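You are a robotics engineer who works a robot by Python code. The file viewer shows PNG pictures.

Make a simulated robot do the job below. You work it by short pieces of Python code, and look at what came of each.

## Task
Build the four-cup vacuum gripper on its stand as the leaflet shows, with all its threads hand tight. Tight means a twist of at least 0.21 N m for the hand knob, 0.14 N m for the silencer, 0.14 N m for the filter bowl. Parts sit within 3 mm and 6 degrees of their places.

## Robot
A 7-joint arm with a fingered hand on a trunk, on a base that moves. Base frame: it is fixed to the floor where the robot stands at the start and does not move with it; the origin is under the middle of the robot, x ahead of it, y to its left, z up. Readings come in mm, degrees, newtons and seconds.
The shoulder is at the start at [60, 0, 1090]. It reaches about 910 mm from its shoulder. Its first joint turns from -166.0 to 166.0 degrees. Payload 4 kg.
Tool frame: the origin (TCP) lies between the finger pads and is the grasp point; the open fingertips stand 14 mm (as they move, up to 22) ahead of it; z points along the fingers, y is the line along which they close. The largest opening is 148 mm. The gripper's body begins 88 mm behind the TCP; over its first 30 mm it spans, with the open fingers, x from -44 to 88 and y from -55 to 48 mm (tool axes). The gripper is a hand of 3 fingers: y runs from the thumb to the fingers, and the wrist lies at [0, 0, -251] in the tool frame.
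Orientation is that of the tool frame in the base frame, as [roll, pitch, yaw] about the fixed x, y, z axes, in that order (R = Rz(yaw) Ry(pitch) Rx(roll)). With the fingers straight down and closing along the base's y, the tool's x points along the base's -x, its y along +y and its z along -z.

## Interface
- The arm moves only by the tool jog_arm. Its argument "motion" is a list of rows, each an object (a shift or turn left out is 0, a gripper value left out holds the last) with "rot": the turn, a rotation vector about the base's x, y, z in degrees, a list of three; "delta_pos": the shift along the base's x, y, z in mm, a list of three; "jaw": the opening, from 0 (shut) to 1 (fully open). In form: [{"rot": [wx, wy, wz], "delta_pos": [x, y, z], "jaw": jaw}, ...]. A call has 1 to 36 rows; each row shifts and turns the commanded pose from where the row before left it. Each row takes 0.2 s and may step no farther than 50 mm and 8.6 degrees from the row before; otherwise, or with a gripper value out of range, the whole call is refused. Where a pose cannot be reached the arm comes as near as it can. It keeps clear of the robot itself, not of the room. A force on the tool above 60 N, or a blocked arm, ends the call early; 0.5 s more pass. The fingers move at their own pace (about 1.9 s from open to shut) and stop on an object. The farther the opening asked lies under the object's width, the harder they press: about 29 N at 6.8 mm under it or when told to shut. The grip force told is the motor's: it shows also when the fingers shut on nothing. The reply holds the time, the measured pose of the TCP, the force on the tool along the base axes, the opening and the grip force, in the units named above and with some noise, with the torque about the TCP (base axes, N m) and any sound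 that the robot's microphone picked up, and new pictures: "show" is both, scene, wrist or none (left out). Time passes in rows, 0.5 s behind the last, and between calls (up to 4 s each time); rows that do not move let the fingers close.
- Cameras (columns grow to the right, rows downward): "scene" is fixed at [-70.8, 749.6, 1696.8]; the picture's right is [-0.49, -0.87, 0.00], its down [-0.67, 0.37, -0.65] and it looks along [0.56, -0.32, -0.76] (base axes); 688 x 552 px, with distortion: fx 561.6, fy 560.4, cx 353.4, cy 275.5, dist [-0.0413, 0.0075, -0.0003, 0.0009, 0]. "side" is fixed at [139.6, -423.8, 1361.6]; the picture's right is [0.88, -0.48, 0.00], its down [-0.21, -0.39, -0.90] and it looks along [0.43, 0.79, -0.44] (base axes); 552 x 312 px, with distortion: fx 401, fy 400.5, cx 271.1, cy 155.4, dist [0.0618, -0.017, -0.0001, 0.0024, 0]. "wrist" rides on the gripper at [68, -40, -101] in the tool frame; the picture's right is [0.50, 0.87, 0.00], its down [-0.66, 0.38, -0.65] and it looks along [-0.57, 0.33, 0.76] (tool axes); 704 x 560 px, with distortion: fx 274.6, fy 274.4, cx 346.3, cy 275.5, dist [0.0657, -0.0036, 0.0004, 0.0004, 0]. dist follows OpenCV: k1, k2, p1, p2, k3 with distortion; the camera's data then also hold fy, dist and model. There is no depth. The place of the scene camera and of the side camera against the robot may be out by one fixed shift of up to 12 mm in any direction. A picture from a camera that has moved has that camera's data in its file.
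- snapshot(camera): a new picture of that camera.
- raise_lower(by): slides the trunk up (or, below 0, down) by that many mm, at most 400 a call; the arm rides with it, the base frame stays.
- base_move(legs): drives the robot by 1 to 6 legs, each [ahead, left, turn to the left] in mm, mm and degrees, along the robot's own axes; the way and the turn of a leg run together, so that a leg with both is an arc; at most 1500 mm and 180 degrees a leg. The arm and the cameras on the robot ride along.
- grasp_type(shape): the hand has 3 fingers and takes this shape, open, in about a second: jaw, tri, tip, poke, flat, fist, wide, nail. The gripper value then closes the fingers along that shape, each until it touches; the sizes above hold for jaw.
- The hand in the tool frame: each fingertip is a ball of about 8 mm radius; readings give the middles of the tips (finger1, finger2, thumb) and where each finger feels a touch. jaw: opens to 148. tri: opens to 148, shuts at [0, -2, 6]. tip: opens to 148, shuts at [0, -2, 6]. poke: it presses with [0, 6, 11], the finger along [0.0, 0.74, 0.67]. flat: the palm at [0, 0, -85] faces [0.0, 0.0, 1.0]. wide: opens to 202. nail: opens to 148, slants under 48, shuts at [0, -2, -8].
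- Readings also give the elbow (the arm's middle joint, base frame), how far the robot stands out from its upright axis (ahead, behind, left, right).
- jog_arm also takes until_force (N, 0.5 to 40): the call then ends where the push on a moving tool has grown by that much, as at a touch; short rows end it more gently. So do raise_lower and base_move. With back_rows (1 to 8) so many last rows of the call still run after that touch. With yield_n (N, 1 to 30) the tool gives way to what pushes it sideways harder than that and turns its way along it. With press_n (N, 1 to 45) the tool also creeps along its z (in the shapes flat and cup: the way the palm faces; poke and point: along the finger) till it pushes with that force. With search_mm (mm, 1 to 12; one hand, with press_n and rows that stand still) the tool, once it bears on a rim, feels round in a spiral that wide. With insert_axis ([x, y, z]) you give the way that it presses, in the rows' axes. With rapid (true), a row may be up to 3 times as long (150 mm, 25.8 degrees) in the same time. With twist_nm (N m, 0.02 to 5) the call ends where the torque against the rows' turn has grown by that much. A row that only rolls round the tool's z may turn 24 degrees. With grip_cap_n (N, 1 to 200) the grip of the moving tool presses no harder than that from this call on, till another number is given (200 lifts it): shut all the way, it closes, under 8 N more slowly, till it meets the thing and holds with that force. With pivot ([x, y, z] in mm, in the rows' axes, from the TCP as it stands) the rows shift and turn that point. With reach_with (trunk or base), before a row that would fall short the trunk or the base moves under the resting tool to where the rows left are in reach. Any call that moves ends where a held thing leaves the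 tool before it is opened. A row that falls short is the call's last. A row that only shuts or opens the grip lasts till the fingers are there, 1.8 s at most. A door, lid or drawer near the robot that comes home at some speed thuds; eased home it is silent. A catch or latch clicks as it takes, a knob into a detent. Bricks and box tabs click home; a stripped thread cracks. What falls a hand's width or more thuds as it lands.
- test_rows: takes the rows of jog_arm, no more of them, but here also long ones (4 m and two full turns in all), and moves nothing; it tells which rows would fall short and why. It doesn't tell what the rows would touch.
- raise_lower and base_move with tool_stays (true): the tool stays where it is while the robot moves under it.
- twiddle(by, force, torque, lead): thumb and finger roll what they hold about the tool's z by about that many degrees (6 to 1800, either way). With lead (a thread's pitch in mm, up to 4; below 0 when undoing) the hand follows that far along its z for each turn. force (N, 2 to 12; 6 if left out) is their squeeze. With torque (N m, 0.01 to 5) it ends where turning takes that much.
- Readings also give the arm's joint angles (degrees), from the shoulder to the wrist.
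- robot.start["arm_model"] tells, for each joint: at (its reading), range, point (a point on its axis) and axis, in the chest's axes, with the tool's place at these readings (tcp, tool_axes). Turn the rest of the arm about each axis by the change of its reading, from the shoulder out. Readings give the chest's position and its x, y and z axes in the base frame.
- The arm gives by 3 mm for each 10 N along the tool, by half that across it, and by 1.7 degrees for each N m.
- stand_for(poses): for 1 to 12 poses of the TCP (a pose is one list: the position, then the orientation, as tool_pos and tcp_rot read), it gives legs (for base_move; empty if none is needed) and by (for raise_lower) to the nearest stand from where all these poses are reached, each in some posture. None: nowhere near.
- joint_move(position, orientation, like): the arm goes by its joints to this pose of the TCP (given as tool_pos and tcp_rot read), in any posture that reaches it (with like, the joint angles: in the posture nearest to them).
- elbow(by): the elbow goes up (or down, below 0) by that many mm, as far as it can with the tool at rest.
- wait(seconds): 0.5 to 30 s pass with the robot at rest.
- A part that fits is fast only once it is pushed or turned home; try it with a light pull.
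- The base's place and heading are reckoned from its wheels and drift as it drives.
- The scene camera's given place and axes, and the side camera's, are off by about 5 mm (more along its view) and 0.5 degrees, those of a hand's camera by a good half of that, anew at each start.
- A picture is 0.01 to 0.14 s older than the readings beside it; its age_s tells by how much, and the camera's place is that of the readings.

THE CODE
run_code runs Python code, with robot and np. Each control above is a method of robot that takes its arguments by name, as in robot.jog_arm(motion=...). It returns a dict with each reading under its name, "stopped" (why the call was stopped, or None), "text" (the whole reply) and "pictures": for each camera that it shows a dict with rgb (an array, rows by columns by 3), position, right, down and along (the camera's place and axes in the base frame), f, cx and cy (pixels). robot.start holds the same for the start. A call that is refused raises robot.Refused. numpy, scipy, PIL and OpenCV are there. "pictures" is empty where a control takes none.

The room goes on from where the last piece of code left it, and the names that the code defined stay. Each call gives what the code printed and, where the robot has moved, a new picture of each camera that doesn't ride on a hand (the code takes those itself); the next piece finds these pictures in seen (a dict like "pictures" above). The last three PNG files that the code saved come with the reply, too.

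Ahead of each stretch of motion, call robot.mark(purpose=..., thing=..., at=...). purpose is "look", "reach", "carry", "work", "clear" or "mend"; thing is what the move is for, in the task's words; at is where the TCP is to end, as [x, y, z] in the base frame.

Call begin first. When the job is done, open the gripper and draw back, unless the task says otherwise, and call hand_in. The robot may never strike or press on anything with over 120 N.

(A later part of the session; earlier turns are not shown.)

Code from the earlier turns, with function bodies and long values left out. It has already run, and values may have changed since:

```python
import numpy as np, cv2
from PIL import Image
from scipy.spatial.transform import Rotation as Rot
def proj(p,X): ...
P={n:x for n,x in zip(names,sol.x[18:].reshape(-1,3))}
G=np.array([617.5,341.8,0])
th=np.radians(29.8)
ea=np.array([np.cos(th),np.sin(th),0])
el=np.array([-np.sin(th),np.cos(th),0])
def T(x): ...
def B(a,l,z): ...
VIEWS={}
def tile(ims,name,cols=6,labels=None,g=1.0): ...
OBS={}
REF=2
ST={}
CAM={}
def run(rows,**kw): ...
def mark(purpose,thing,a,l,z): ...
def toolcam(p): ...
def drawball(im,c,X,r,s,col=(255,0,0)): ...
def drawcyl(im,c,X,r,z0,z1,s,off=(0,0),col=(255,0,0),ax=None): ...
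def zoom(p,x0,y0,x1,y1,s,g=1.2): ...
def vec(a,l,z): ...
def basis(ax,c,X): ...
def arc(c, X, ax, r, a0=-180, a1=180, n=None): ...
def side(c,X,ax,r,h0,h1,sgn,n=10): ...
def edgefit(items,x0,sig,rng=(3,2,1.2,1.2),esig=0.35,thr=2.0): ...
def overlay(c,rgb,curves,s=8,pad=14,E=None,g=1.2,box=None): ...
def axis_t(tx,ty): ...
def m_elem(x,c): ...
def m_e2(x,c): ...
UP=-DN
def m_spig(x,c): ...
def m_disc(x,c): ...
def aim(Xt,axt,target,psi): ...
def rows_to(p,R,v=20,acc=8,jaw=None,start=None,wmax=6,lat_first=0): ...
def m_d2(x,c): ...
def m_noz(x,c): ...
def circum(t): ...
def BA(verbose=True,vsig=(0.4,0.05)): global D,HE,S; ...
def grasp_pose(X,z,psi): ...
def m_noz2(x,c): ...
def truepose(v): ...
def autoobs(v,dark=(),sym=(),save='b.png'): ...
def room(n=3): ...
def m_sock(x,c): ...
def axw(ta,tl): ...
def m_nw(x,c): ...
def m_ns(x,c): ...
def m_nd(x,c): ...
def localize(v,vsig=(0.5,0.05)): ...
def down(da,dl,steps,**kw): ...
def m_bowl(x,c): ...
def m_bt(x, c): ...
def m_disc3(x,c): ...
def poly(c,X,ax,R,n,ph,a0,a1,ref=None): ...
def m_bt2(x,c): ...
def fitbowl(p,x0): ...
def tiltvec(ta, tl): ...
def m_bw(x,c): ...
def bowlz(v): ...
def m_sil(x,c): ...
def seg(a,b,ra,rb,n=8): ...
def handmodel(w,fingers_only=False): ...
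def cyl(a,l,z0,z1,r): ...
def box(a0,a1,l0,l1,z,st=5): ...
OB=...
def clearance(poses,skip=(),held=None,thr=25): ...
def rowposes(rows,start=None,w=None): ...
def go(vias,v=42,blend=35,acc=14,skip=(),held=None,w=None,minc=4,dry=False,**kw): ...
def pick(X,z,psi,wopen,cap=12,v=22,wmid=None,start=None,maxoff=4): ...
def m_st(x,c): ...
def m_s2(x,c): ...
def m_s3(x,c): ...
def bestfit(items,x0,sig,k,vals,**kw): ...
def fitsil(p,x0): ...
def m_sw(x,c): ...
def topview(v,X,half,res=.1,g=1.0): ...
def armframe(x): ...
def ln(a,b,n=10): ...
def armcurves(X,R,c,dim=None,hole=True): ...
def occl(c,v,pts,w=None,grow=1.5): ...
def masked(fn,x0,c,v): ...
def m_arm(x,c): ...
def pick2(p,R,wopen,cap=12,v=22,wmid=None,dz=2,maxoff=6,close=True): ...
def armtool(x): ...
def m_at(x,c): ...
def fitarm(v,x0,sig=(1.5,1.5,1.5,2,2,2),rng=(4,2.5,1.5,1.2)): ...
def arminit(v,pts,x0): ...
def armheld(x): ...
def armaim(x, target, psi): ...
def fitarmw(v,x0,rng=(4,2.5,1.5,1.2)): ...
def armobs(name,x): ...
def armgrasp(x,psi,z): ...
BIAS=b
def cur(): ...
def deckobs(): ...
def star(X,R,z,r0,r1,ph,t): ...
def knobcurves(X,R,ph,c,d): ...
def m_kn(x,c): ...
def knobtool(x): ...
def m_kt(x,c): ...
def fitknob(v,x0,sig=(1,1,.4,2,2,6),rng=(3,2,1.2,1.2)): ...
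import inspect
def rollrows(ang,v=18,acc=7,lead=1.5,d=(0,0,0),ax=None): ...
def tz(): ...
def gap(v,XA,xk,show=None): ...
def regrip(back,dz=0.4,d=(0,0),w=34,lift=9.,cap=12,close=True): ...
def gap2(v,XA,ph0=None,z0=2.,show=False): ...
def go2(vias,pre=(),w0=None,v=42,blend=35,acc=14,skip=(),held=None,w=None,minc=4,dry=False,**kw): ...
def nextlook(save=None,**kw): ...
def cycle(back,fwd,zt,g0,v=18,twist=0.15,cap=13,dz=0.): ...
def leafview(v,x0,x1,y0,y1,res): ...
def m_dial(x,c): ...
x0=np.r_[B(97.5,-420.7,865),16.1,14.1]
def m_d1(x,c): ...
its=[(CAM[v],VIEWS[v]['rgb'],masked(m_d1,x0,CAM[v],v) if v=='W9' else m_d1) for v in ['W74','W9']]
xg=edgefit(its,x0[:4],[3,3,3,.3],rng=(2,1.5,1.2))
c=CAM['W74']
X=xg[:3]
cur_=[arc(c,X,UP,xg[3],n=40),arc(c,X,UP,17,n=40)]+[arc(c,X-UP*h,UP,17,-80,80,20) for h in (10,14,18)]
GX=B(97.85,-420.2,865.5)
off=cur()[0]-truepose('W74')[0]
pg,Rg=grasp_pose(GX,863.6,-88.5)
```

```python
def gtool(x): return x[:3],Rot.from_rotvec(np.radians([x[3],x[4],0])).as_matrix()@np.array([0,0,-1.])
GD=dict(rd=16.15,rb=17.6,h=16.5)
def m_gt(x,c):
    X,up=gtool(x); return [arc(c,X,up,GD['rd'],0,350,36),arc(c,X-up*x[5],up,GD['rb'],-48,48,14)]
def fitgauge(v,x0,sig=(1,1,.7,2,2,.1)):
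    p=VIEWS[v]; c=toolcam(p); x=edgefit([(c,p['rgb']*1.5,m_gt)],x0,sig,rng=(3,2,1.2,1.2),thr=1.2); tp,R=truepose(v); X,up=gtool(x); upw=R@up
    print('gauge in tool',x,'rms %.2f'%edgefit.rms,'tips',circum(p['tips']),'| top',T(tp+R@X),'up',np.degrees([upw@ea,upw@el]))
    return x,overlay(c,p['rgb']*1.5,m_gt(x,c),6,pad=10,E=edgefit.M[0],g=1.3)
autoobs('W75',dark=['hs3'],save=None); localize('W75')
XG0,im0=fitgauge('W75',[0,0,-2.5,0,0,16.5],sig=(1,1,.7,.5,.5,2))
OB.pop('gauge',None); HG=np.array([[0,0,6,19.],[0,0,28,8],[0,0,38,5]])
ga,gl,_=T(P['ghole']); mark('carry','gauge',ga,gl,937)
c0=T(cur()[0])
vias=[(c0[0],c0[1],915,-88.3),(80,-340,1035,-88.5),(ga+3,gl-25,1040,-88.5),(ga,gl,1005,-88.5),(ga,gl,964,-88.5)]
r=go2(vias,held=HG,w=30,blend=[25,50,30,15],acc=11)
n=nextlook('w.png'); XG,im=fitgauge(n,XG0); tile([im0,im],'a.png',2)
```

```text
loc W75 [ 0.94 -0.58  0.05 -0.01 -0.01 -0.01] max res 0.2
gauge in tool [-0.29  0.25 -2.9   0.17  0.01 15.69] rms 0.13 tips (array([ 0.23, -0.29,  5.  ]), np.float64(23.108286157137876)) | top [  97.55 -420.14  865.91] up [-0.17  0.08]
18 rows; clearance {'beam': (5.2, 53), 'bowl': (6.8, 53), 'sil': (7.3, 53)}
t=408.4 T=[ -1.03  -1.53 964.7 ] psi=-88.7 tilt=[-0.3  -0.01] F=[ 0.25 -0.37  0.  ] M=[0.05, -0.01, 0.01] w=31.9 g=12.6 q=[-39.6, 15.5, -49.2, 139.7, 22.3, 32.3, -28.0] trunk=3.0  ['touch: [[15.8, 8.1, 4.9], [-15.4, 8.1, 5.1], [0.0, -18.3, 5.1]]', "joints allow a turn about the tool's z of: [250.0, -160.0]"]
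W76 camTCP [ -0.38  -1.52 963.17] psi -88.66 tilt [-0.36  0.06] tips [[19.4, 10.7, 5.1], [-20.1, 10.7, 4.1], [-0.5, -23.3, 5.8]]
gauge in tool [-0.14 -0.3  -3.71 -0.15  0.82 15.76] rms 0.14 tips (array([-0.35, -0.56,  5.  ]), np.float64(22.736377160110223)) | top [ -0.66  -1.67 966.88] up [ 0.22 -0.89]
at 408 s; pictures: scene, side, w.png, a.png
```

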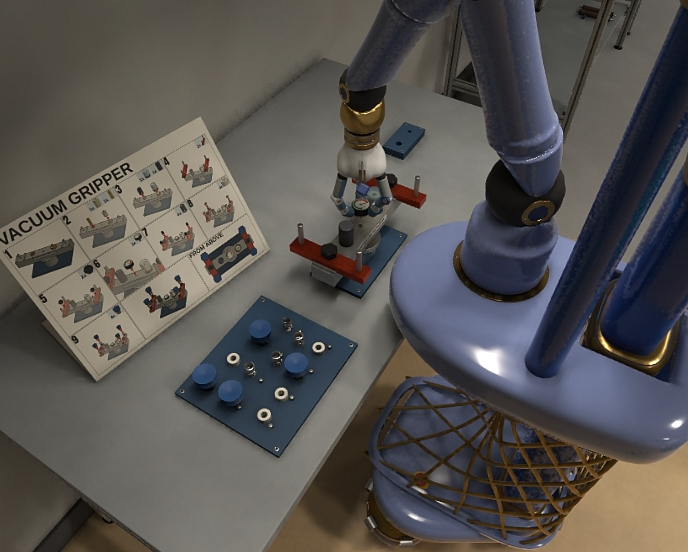

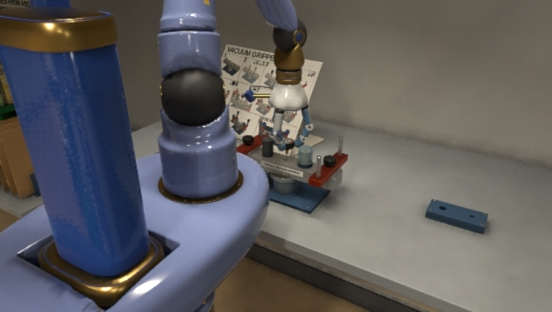

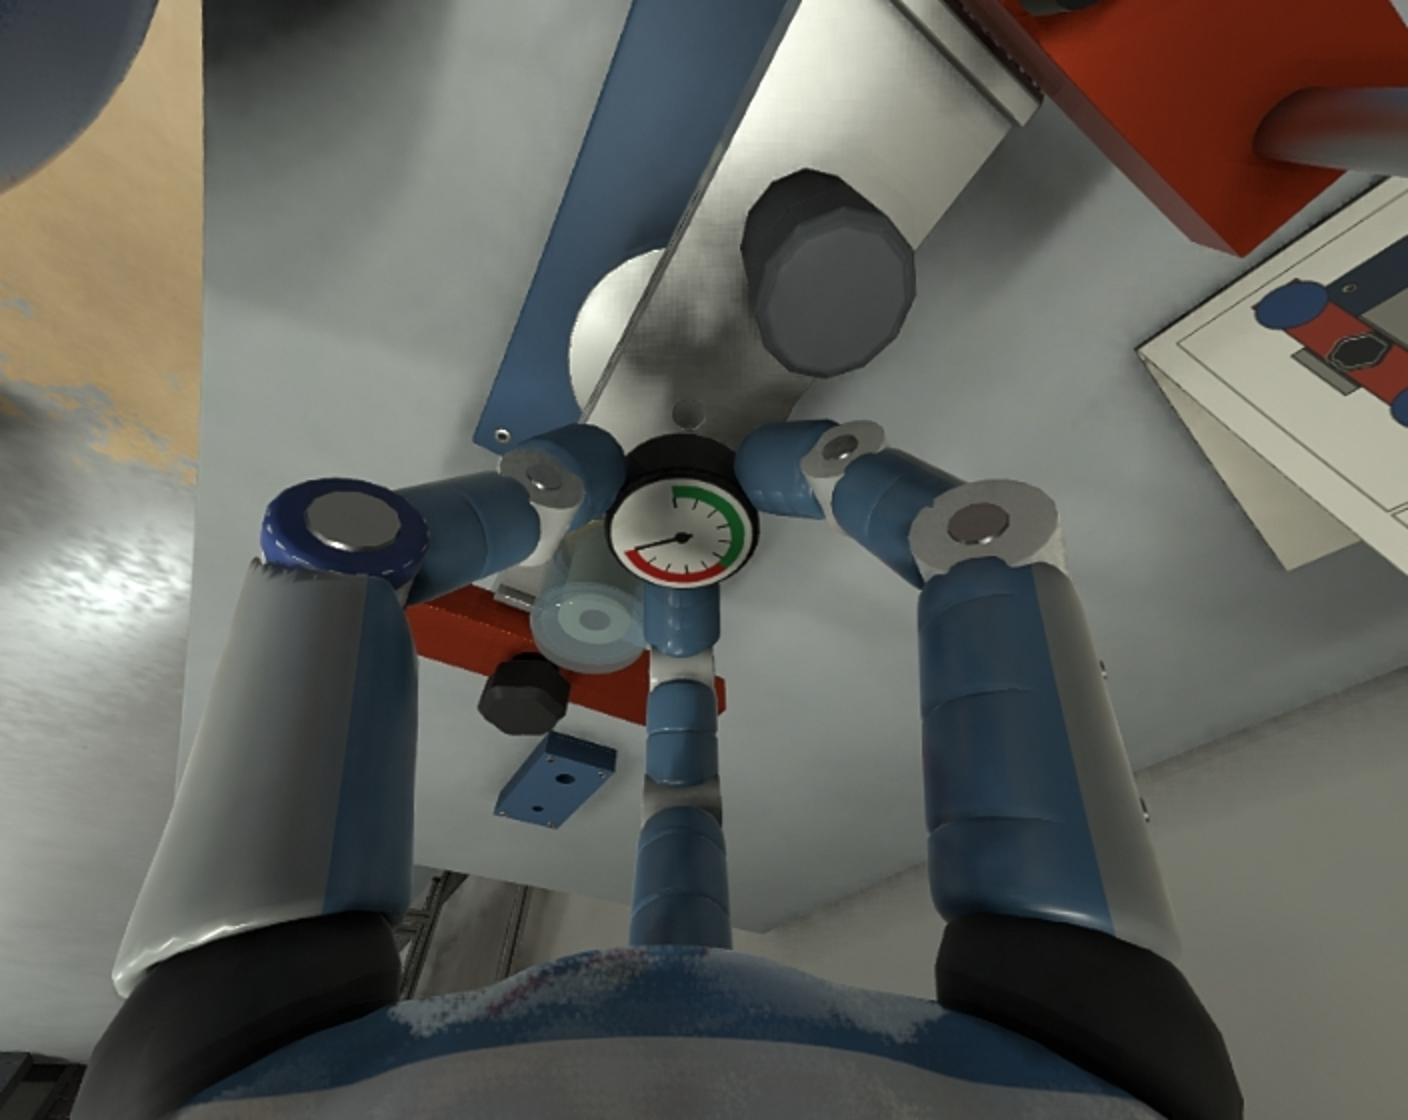

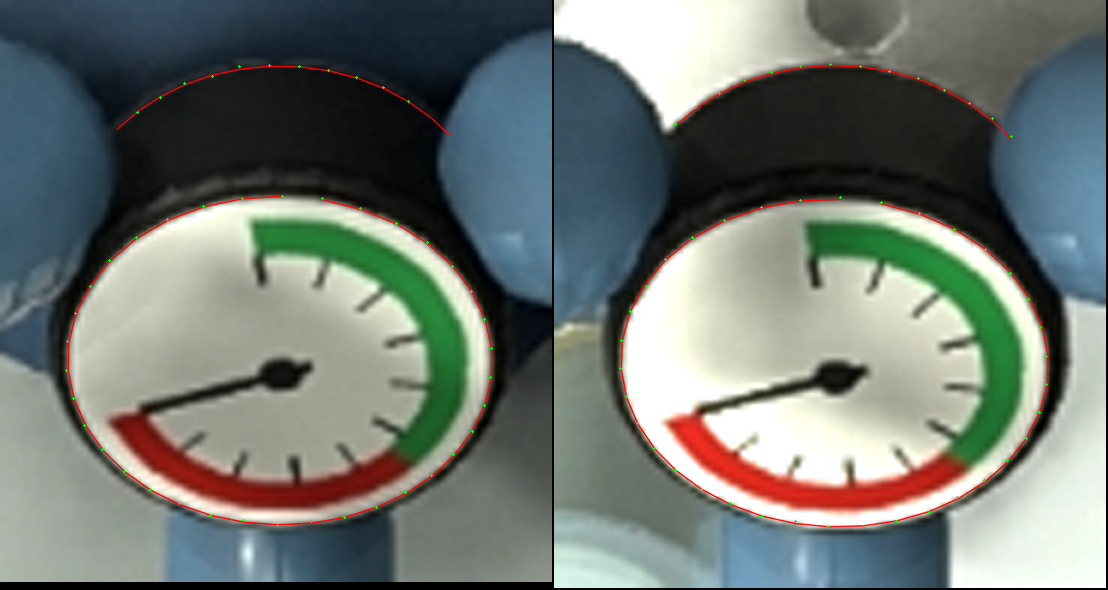

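```python
autoobs('W76',dark=['ps1'],save='b.png'); localize('W76')
XG,im=fitgauge('W76',XG0,sig=(1,1,.7,1,1,.05))
c=CAM['W76']
def m_hole(x,c): return [arc(c,np.r_[x[:2],P['ghole'][2]],UP,x[2],0,350,24)]
xh=edgefit([(c,VIEWS['W76']['rgb'],m_hole)],np.r_[P['ghole'][:2],4.7],[1,1,.2],rng=(2,1.5,1.2),thr=1); print('hole',T(np.r_[xh[:2],912.7]),xh[2],T(P['ghole']))
Image.fromarray(overlay(c,VIEWS['W76']['rgb'],m_hole(xh,c),16,pad=8,E=edgefit.M[0],g=1.)).save('a.png')
tp,R=truepose('W76'); X,up=gtool(XG); print('tip',T(tp+R@(X-up*40)),'TCP',T(tp))
Image.fromarray(zoom(room(4)['side'] if False else robot.snapshot(camera='side')['pictures']['side'],255,115,330,180,12)).save('c.png')
```

```text
loc W76 [-0.41  0.42 -0.35  0.02  0.02 -0.  ] max res 0.7
gauge in tool [-0.12 -0.31 -3.73 -0.06  0.78 15.71] rms 0.15 tips (array([-0.35, -0.56,  5.  ]), np.float64(22.736377160110223)) | top [ -0.82  -1.04 966.52] up [ 0.32 -0.87]
hole [ -1.75   2.32 912.7 ] 4.715804326030386 [ -1.72   2.52 912.42]
tip [ -1.05  -0.43 926.52] TCP [ -0.55  -0.91 962.78]
at 408 s; pictures: b.png, a.png, c.png
```

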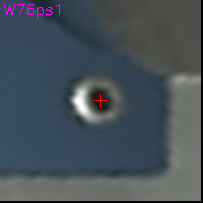

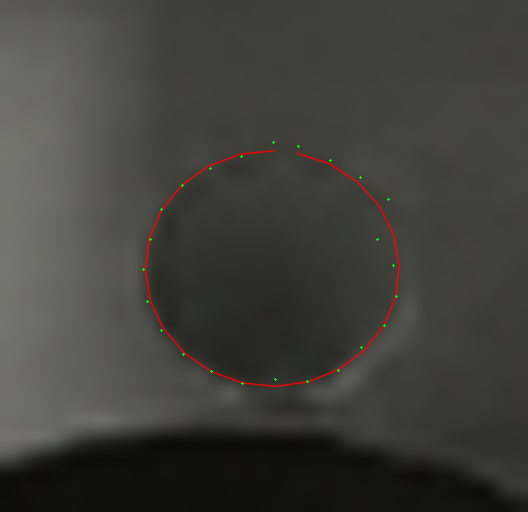

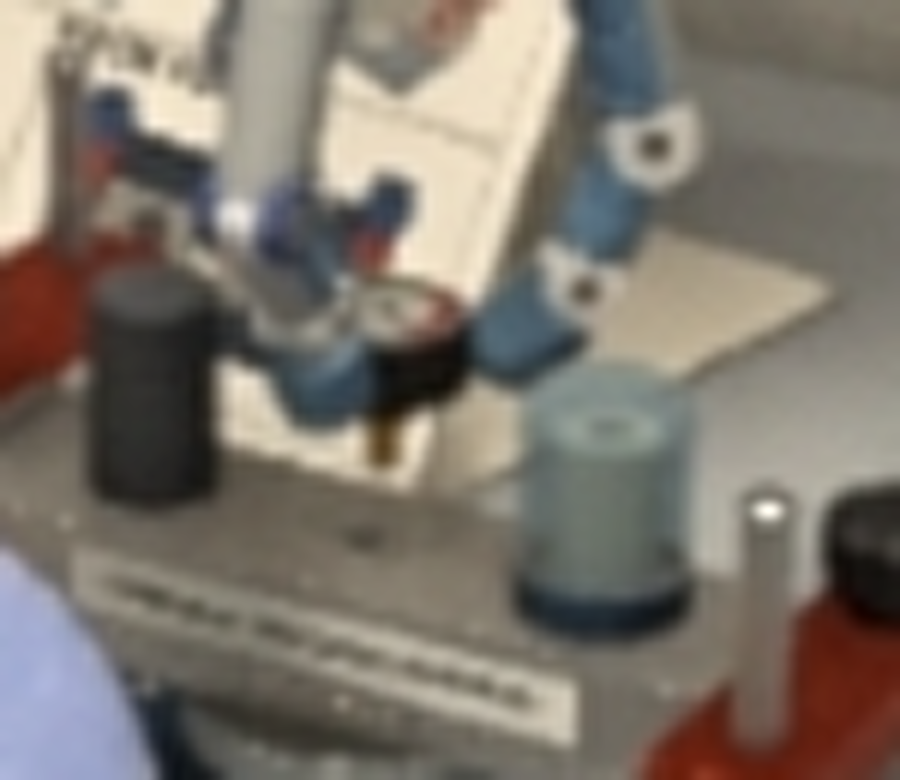

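```python
r=run([{'delta_pos':vec(-0.45,1.8,-2.5),'rot':[0,0,0.2]},{'delta_pos':vec(-0.25,1.1,-4)},{'delta_pos':vec(0,0,-2.5)}])
n=nextlook('w.png'); autoobs(n,dark=['ps1'],save='b.png'); localize(n)
XG,im=fitgauge(n,XG,sig=(1,1,.7,1,1,.05)); tp,R=truepose(n); X,up=gtool(XG); print('tip',T(tp+R@(X-up*40)),'TCP',T(tp))
```

```text
t=409.4 T=[ -1.6    4.94 955.4 ] psi=-88.7 tilt=[-0.3   0.09] F=[-0.61  0.34 -0.4 ] M=[0.01, -0.02, 0.02] w=31.9 g=13.4 q=[-38.8, 16.8, -47.2, 140.3, 24.5, 30.8, -29.0] trunk=3.0  ['touch: [[16.0, 7.7, 5.0], [-15.9, 8.2, 4.4], [0.3, -19.2, 4.5]]', "joints allow a turn about the tool's z of: [240.0, -230.0]"]
W77 camTCP [ -2.36   4.74 954.34] psi -88.70 tilt [-0.32  0.03] tips [[19.4, 10.7, 5.1], [-20.1, 10.7, 4.1], [-0.5, -23.3, 5.8]]
loc W77 [ 0.74  0.52 -0.11  0.02 -0.02  0.02] max res 0.7
gauge in tool [-0.1  -0.33 -3.77 -0.17  0.88 15.72] rms 0.13 tips (array([-0.35, -0.56,  5.  ]), np.float64(22.736377160110223)) | top [ -1.71   4.75 958.01] up [ 0.14 -0.92]
tip [ -1.81   5.4  918.01] TCP [ -1.4    4.86 954.23]
at 409 s; pictures: scene, side, w.png, b.png
```

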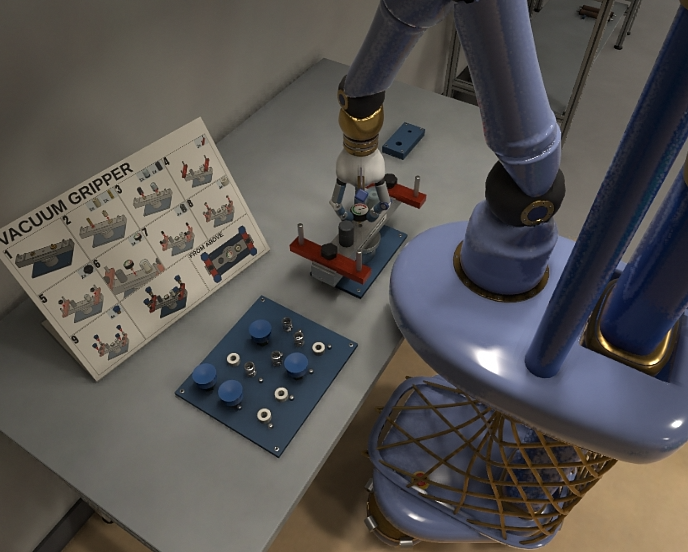

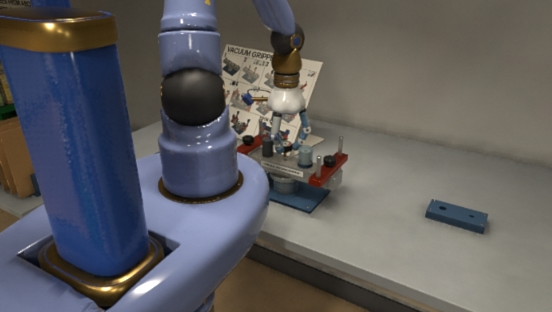

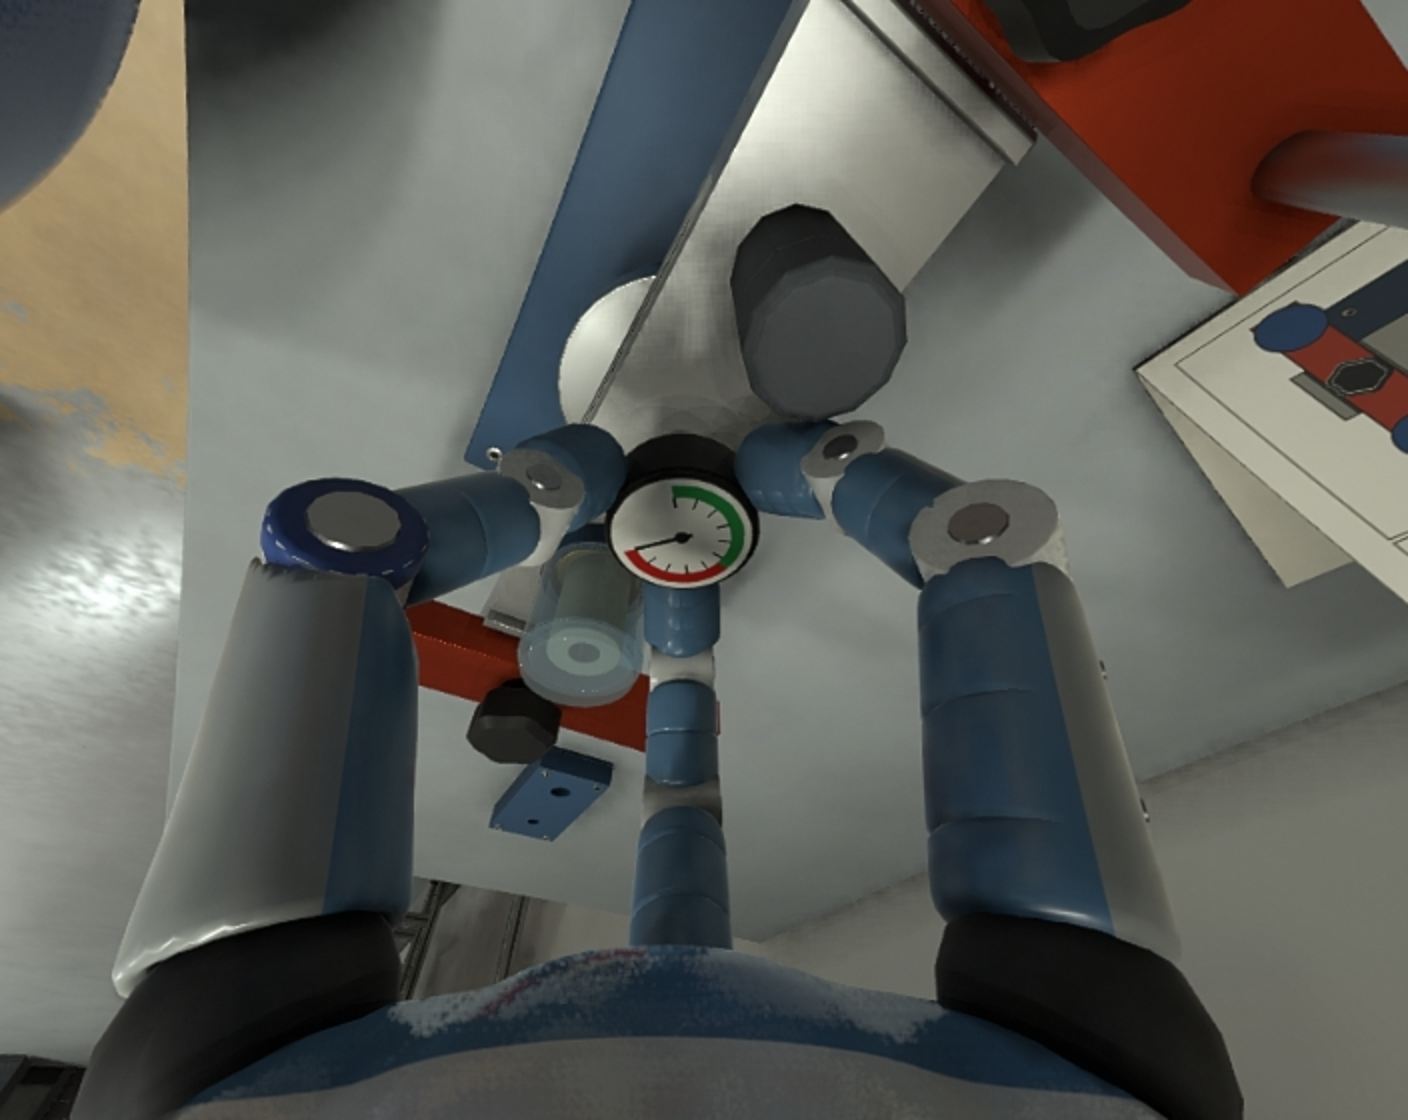

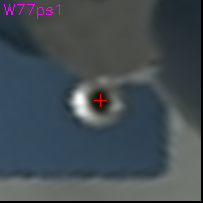

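```python
r=run([{'delta_pos':vec(0.05,-2.7,-1.0)},{'delta_pos':vec(0,0,-1.0)}])
n=nextlook('w.png'); autoobs(n,dark=['ps1'],save='b.png'); localize(n)
XG,im=fitgauge(n,XG,sig=(1,1,.7,1,1,.05)); tp,R=truepose(n); X,up=gtool(XG); print('tip',T(tp+R@(X-up*40)),'TCP',T(tp))
```

```text
t=409.9 T=[ -0.88   2.5  955.8 ] psi=-88.7 tilt=[-0.3   0.09] F=[-0.44  0.24 -0.1 ] M=[-0.03, -0.03, 0.03] w=31.9 g=12.7 q=[-38.1, 16.9, -47.1, 140.2, 24.7, 30.8, -29.7] trunk=3.0  ['touch: [[16.1, 7.8, 5.3], [-16.7, 8.7, 4.9], [-0.3, -17.9, 5.4]]', "joints allow a turn about the tool's z of: [250.0, -230.0]"]
W78 camTCP [ -1.65   2.28 954.44] psi -88.73 tilt [-0.3   0.03] tips [[19.4, 10.7, 5.1], [-20.1, 10.7, 4.1], [-0.5, -23.3, 5.8]]
loc W78 [ 0.25  0.41 -0.14  0.02 -0.01  0.01] max res 0.5
gauge in tool [-0.1  -0.32 -3.76 -0.16  0.84 15.73] rms 0.13 tips (array([-0.35, -0.56,  5.  ]), np.float64(22.736377160110223)) | top [ -1.51   2.44 958.06] up [ 0.14 -0.89]
tip [ -1.61   3.06 918.07] TCP [ -1.21   2.55 954.29]
at 410 s; pictures: scene, side, w.png, b.png
```

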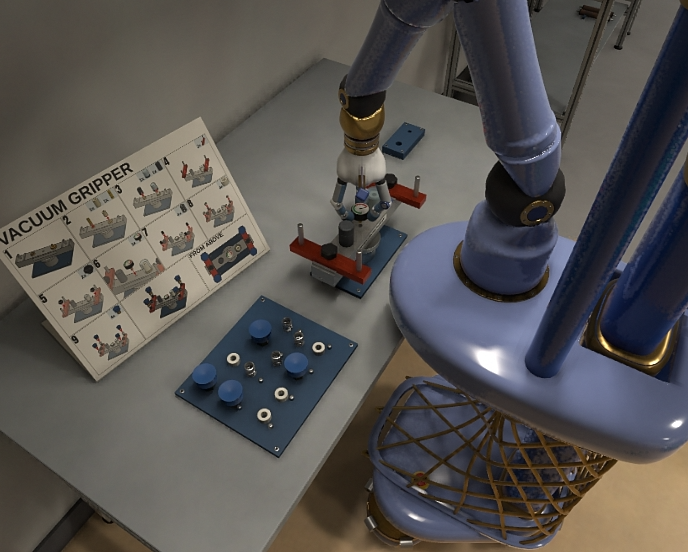

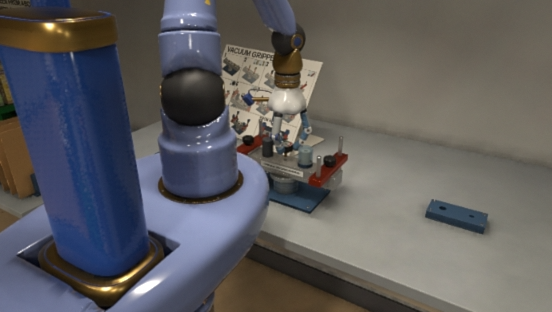

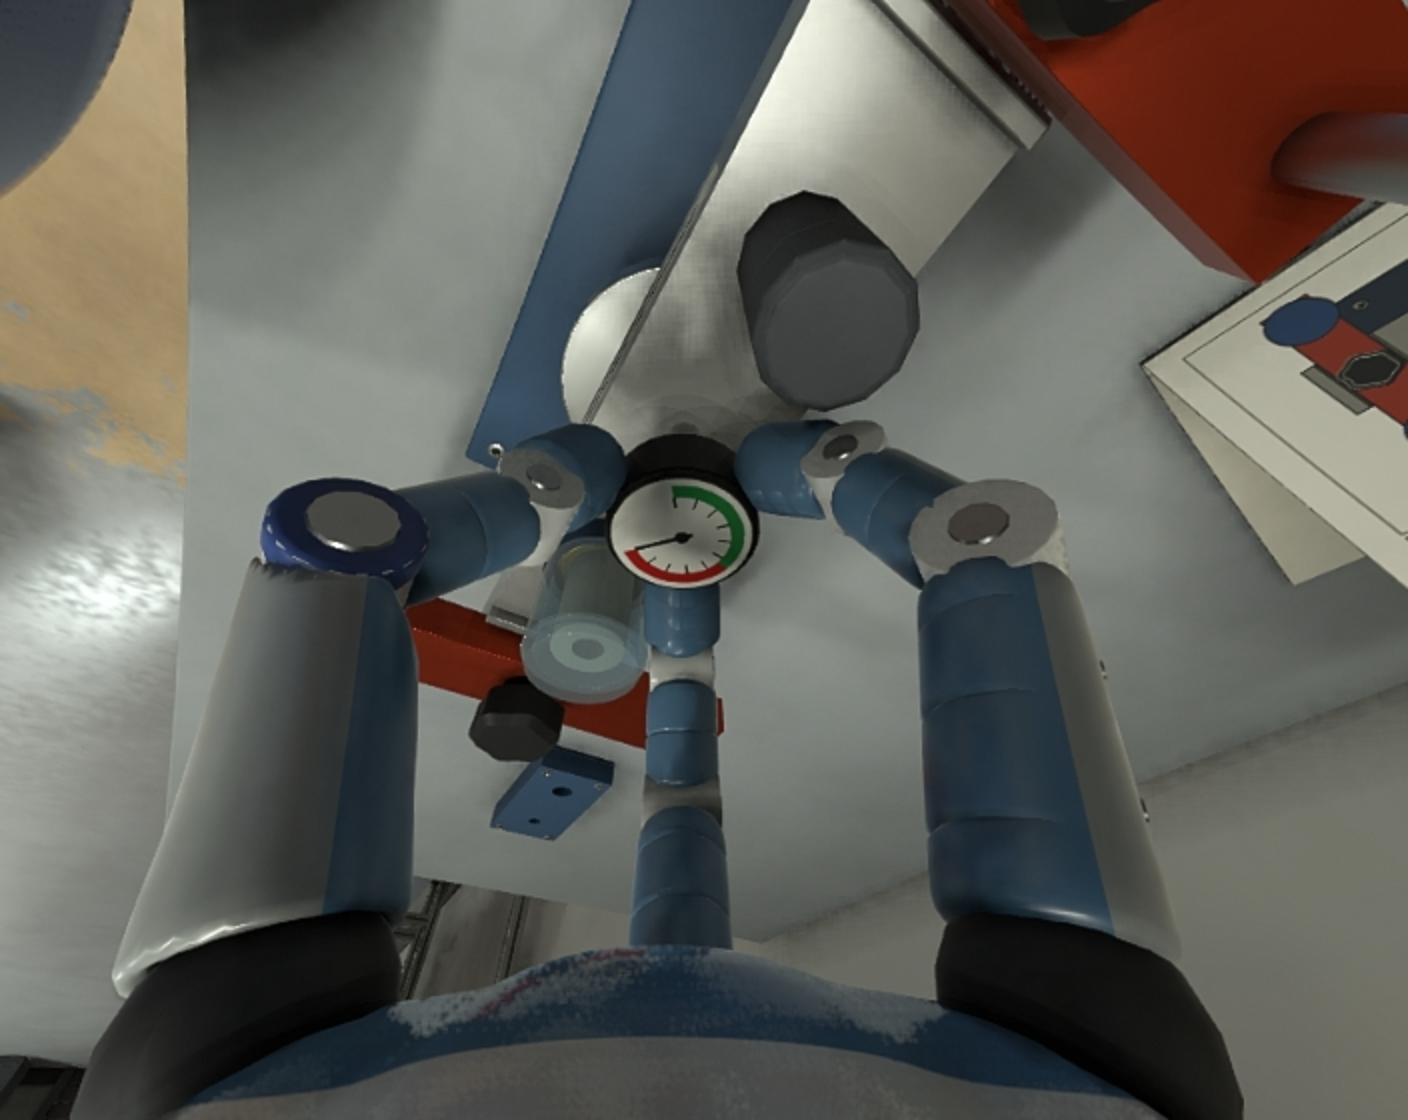

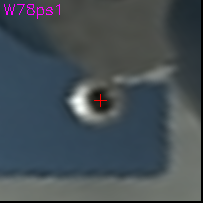

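```python
r=down(-0.1,-0.35,[2,2,2,2,2,2,2,2,2,1.5,1.5,1.5,1.5],until_force=5)
n=nextlook('w.png')
XG,im=fitgauge(n,XG,sig=(1,1,.7,1,1,.05)); tp,R=truepose(n); X,up=gtool(XG); print('tip',T(tp+R@(X-up*40)),'TCP',T(tp))
Image.fromarray(zoom(robot.snapshot(camera='side')['pictures']['side'],255,115,330,180,12)).save('c.png')
```

```text
t=412.9 T=[ -1.1   2.5 934.5] psi=-88.7 tilt=[-0.4   0.09] F=[-1.39  2.24 -1.8 ] M=[0.03, 0.05, 0.01] w=32.7 g=13.3 q=[-33.1, 20.4, -42.0, 140.7, 30.4, 27.6, -35.0] trunk=2.0 stopped in row 13: the force on the tool changed by as much as was asked; the commanded pose now lies on the row's line, as far along as the tool got ['touch: [[15.7, 8.0, 5.2], [-15.3, 7.9, 4.9], [1.7, -18.1, 5.8]]', "joints allow a turn about the tool's z of: [250.0, -230.0]", 'heard: snap', "stopped in row 13: the force on the tool changed by as much as was asked; the commanded pose now lies on the row's line, as far along as the tool got"]
W79 camTCP [ -2.31   1.99 934.41] psi -88.66 tilt [-0.36  0.03] tips [[20.8, 9.9, 4.9], [-20.1, 10.7, 4.1], [-0.5, -23.3, 5.8]]
gauge in tool [ 0.58 -0.52 -3.68 -0.01  0.71 15.75] rms 0.14 tips (array([ 0.14, -0.28,  4.93]), np.float64(23.029096129764138)) | top [ -2.83   2.55 938.1 ] up [ 0.36 -0.74]
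tip [ -3.08   3.07 898.1 ] TCP [ -2.31   1.99 934.41]
at 413 s; pictures: scene, side, w.png, c.png
```

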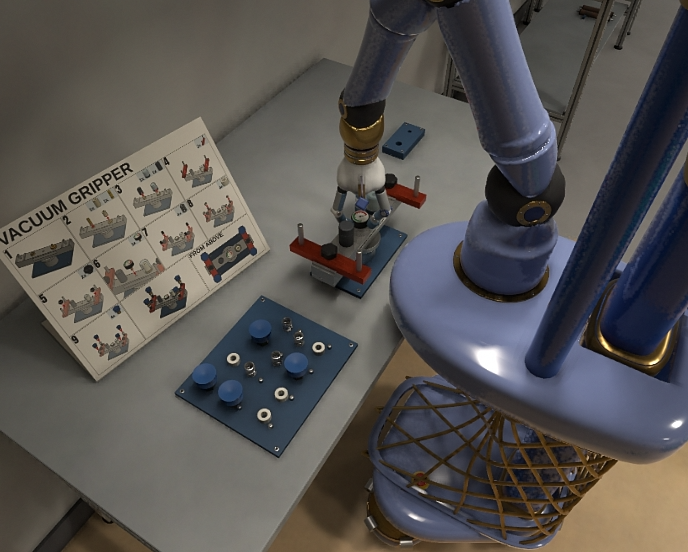

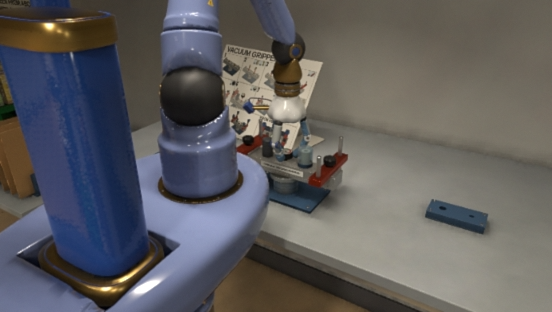

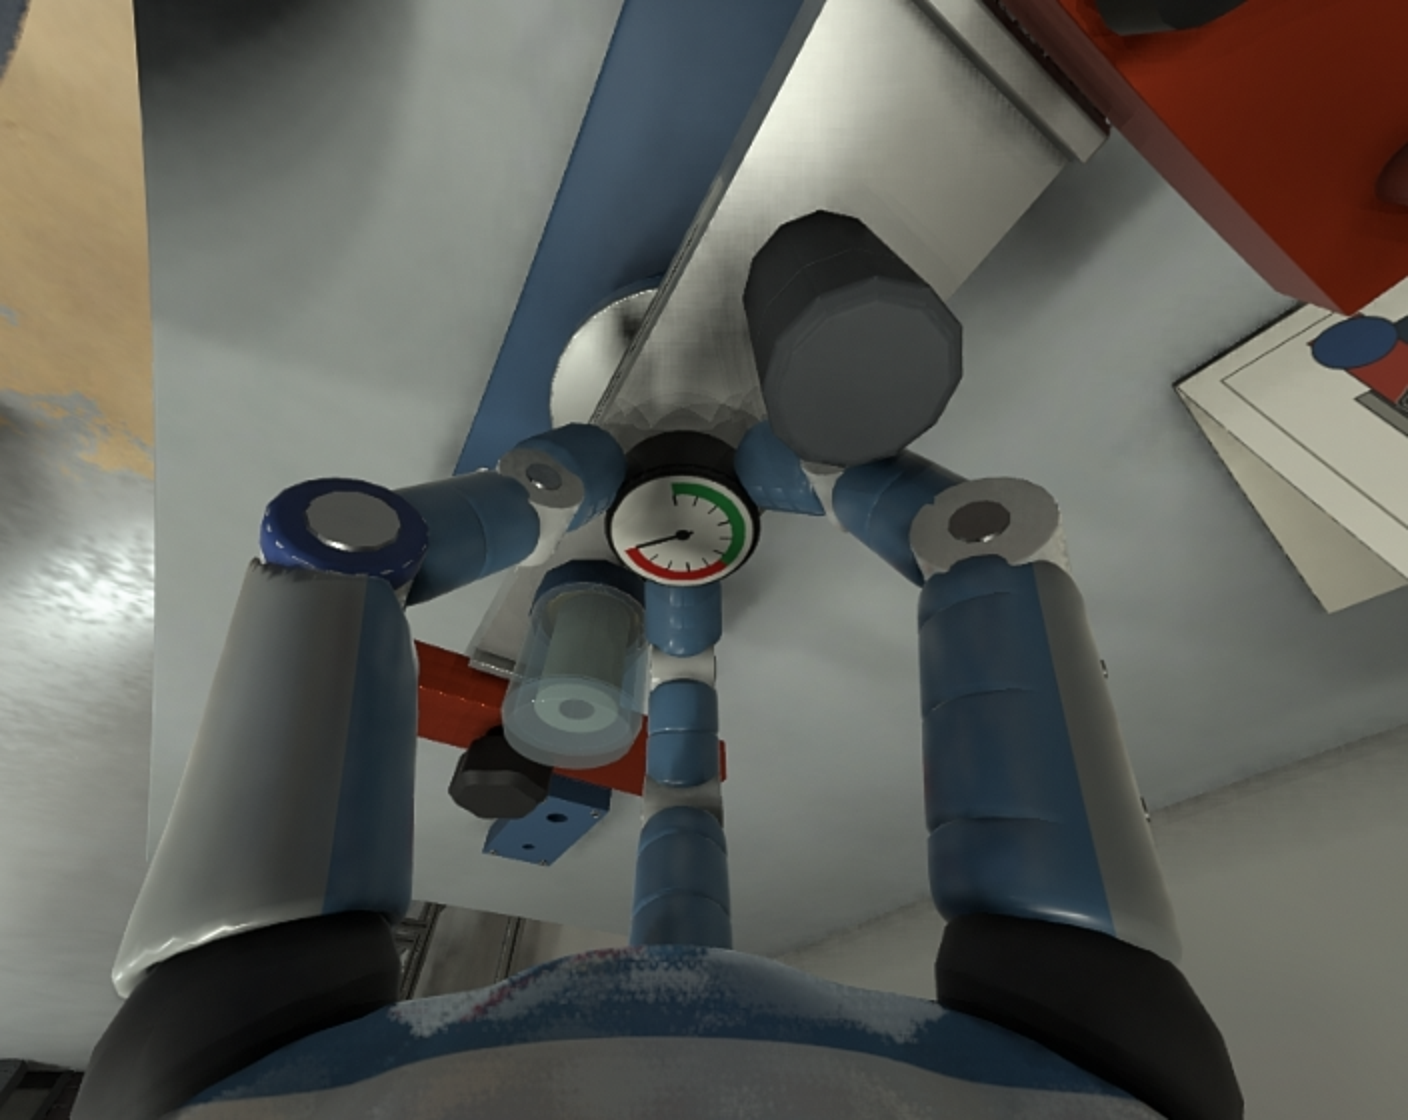

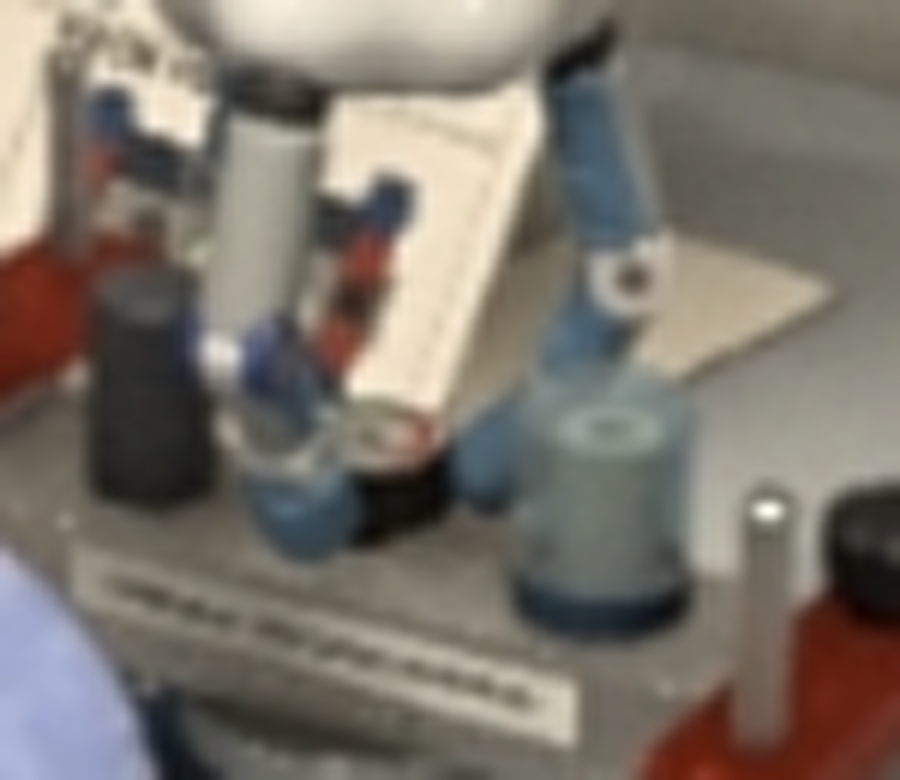

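```python
mark('work','gauge',-1.7,2.5,934.5)
r=run([{'delta_pos':vec(-0.1,0.3,-1.5)},{'delta_pos':vec(0,0,-1.5)},{},{}])
n=nextlook(); x1,im=fitgauge(n,XG,sig=(1,1,.7,1,1,.05))
r=run([{'delta_pos':vec(0,0,2.2)},{'delta_pos':vec(0,0,2.0)},{},{}])
n=nextlook('w.png'); x2,im=fitgauge(n,XG,sig=(1,1,.7,1,1,.05))
```

```text
t=413.9 T=[ -0.75   2.54 932.8 ] psi=-88.7 tilt=[-0.3   0.19] F=[-1.47  2.52  8.2 ] M=[-0.03, 0.08, 0.02] w=32.7 g=12.4 q=[-32.7, 20.6, -41.6, 140.7, 30.7, 27.4, -35.3] trunk=2.0  ['mean force: [-2.9, 1.37, 7.26]', 'touch: [[16.3, 7.8, 5.3], [-14.8, 8.8, 5.4], [1.4, -18.0, 4.9]]', "joints allow a turn about the tool's z of: [250.0, -230.0]"]
W80 camTCP [ -1.99   2.25 933.57] psi -88.71 tilt [-0.4   0.21] tips [[20.3, 11.5, 4.8], [-20.1, 10.7, 4.1], [0.5, -23.1, 4.8]]
gauge in tool [ 0.56 -0.47 -4.41  0.03  0.62 15.76] rms 0.15 tips (array([ 0.32, -0.03,  4.57]), np.float64(23.06877412831366)) | top [ -2.44   2.79 937.99] up [ 0.45 -0.83]
t=414.8 T=[ -0.82   1.78 934.5 ] psi=-88.7 tilt=[-0.4   0.19] F=[-2.02  2.36 -4.3 ] M=[-0.02, 0.02, 0.0] w=32.3 g=13.6 q=[-33.1, 20.3, -42.0, 140.7, 30.2, 27.6, -34.9] trunk=2.0  ['mean force: [-2.7, 1.19, -4.89]', 'touch: [[16.7, 7.2, 5.2], [-14.7, 7.6, 4.9], [1.6, -18.0, 6.6]]', "joints allow a turn about the tool's z of: [250.0, -230.0]"]
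W81 camTCP [ -1.5    2.03 934.83] psi -88.66 tilt [-0.41  0.07] tips [[20.3, 11.5, 4.8], [-20.1, 10.7, 4.1], [0.0, -22.8, 5.9]]
gauge in tool [ 0.54 -0.49 -3.61 -0.01  0.68 15.76] rms 0.13 tips (array([0.32, 0.17, 4.93]), np.float64(22.97204257573393)) | top [ -1.97   2.56 938.44] up [ 0.41 -0.75]
at 415 s; pictures: scene, side, w.png
```

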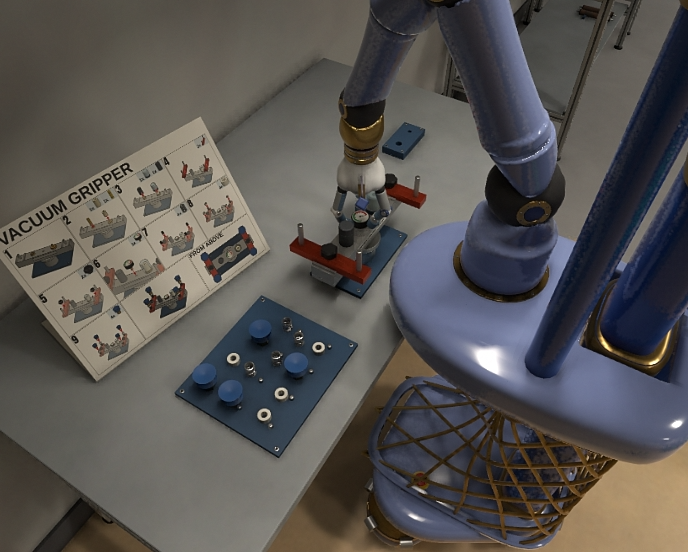

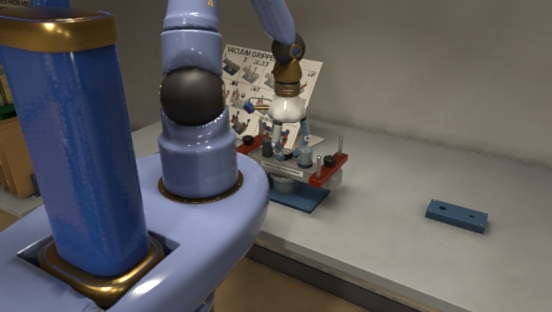

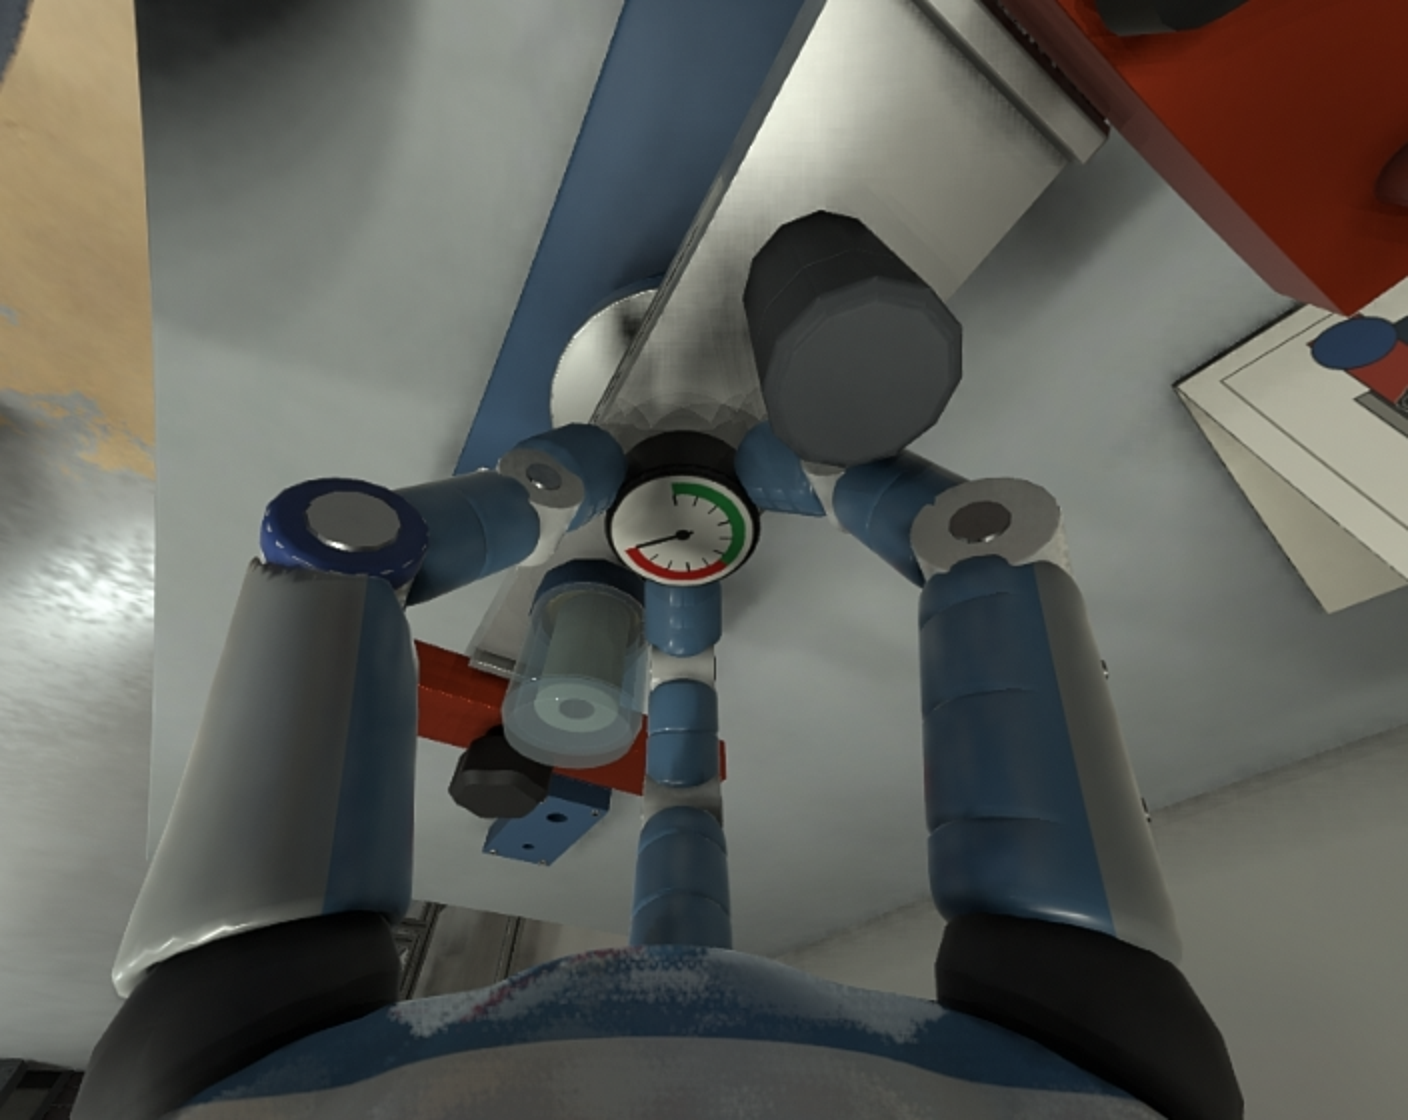

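```python
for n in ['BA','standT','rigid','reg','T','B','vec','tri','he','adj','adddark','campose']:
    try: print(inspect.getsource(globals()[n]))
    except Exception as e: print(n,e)
print(REF,ST,BIAS,G,th)
Xt=B(0,320,827)
for v in VIEWS:
    if v not in CAM: continue
    c=CAM[v]; pts=np.array([B(a,l,840) for a in (-60,0,60) for l in (240,320,400)])
    if v[0]=='W':
        vis=(~occl(c,v,pts)).sum()
        if vis>=2 and np.linalg.norm(Xt-c['position'])<420: print(v,vis,T(c['position']).round(),VIEWS[v]['stand'],[k[1] for k in OBS if k[0]==v])
```

```text
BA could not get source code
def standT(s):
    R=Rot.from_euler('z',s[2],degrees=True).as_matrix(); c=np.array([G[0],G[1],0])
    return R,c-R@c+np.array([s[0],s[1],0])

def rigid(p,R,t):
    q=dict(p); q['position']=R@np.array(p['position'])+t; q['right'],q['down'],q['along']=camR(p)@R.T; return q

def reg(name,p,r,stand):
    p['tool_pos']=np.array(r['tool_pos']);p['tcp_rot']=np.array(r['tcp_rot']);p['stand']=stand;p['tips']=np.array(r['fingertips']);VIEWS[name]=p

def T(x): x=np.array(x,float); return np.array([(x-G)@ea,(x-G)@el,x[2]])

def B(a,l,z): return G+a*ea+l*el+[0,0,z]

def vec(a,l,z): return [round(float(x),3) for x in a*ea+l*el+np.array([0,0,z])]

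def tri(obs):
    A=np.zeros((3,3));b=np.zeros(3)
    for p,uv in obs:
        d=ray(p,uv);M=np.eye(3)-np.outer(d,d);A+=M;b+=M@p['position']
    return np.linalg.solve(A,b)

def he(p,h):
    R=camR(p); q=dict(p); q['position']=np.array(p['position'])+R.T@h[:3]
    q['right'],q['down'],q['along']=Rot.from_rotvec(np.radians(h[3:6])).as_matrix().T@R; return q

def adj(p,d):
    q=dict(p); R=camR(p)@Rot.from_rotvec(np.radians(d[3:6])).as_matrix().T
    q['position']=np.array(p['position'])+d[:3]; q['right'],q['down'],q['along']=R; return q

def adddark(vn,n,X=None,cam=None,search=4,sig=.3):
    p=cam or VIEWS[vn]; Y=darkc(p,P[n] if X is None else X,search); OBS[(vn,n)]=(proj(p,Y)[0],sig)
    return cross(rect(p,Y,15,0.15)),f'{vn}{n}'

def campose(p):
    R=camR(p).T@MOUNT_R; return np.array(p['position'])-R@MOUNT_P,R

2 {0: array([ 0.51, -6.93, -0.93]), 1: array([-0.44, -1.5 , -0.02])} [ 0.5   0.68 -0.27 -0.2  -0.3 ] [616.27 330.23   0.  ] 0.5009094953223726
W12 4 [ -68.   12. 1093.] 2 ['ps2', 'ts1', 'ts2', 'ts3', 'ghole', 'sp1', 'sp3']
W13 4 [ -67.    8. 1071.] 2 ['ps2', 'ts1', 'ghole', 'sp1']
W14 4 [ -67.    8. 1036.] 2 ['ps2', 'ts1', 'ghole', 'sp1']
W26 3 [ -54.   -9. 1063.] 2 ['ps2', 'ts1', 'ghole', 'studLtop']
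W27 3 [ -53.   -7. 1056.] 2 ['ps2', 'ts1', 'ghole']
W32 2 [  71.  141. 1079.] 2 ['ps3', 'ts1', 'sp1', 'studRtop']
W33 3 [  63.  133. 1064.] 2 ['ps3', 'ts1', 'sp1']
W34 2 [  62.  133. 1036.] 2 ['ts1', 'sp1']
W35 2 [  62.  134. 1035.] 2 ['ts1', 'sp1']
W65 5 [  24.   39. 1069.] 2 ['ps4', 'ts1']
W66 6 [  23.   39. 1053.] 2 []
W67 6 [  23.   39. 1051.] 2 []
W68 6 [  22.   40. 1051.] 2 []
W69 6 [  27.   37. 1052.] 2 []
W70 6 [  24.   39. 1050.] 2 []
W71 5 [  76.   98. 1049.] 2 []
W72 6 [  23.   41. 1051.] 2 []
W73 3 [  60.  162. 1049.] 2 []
at 415 s; pictures: none, as the robot has not moved
```

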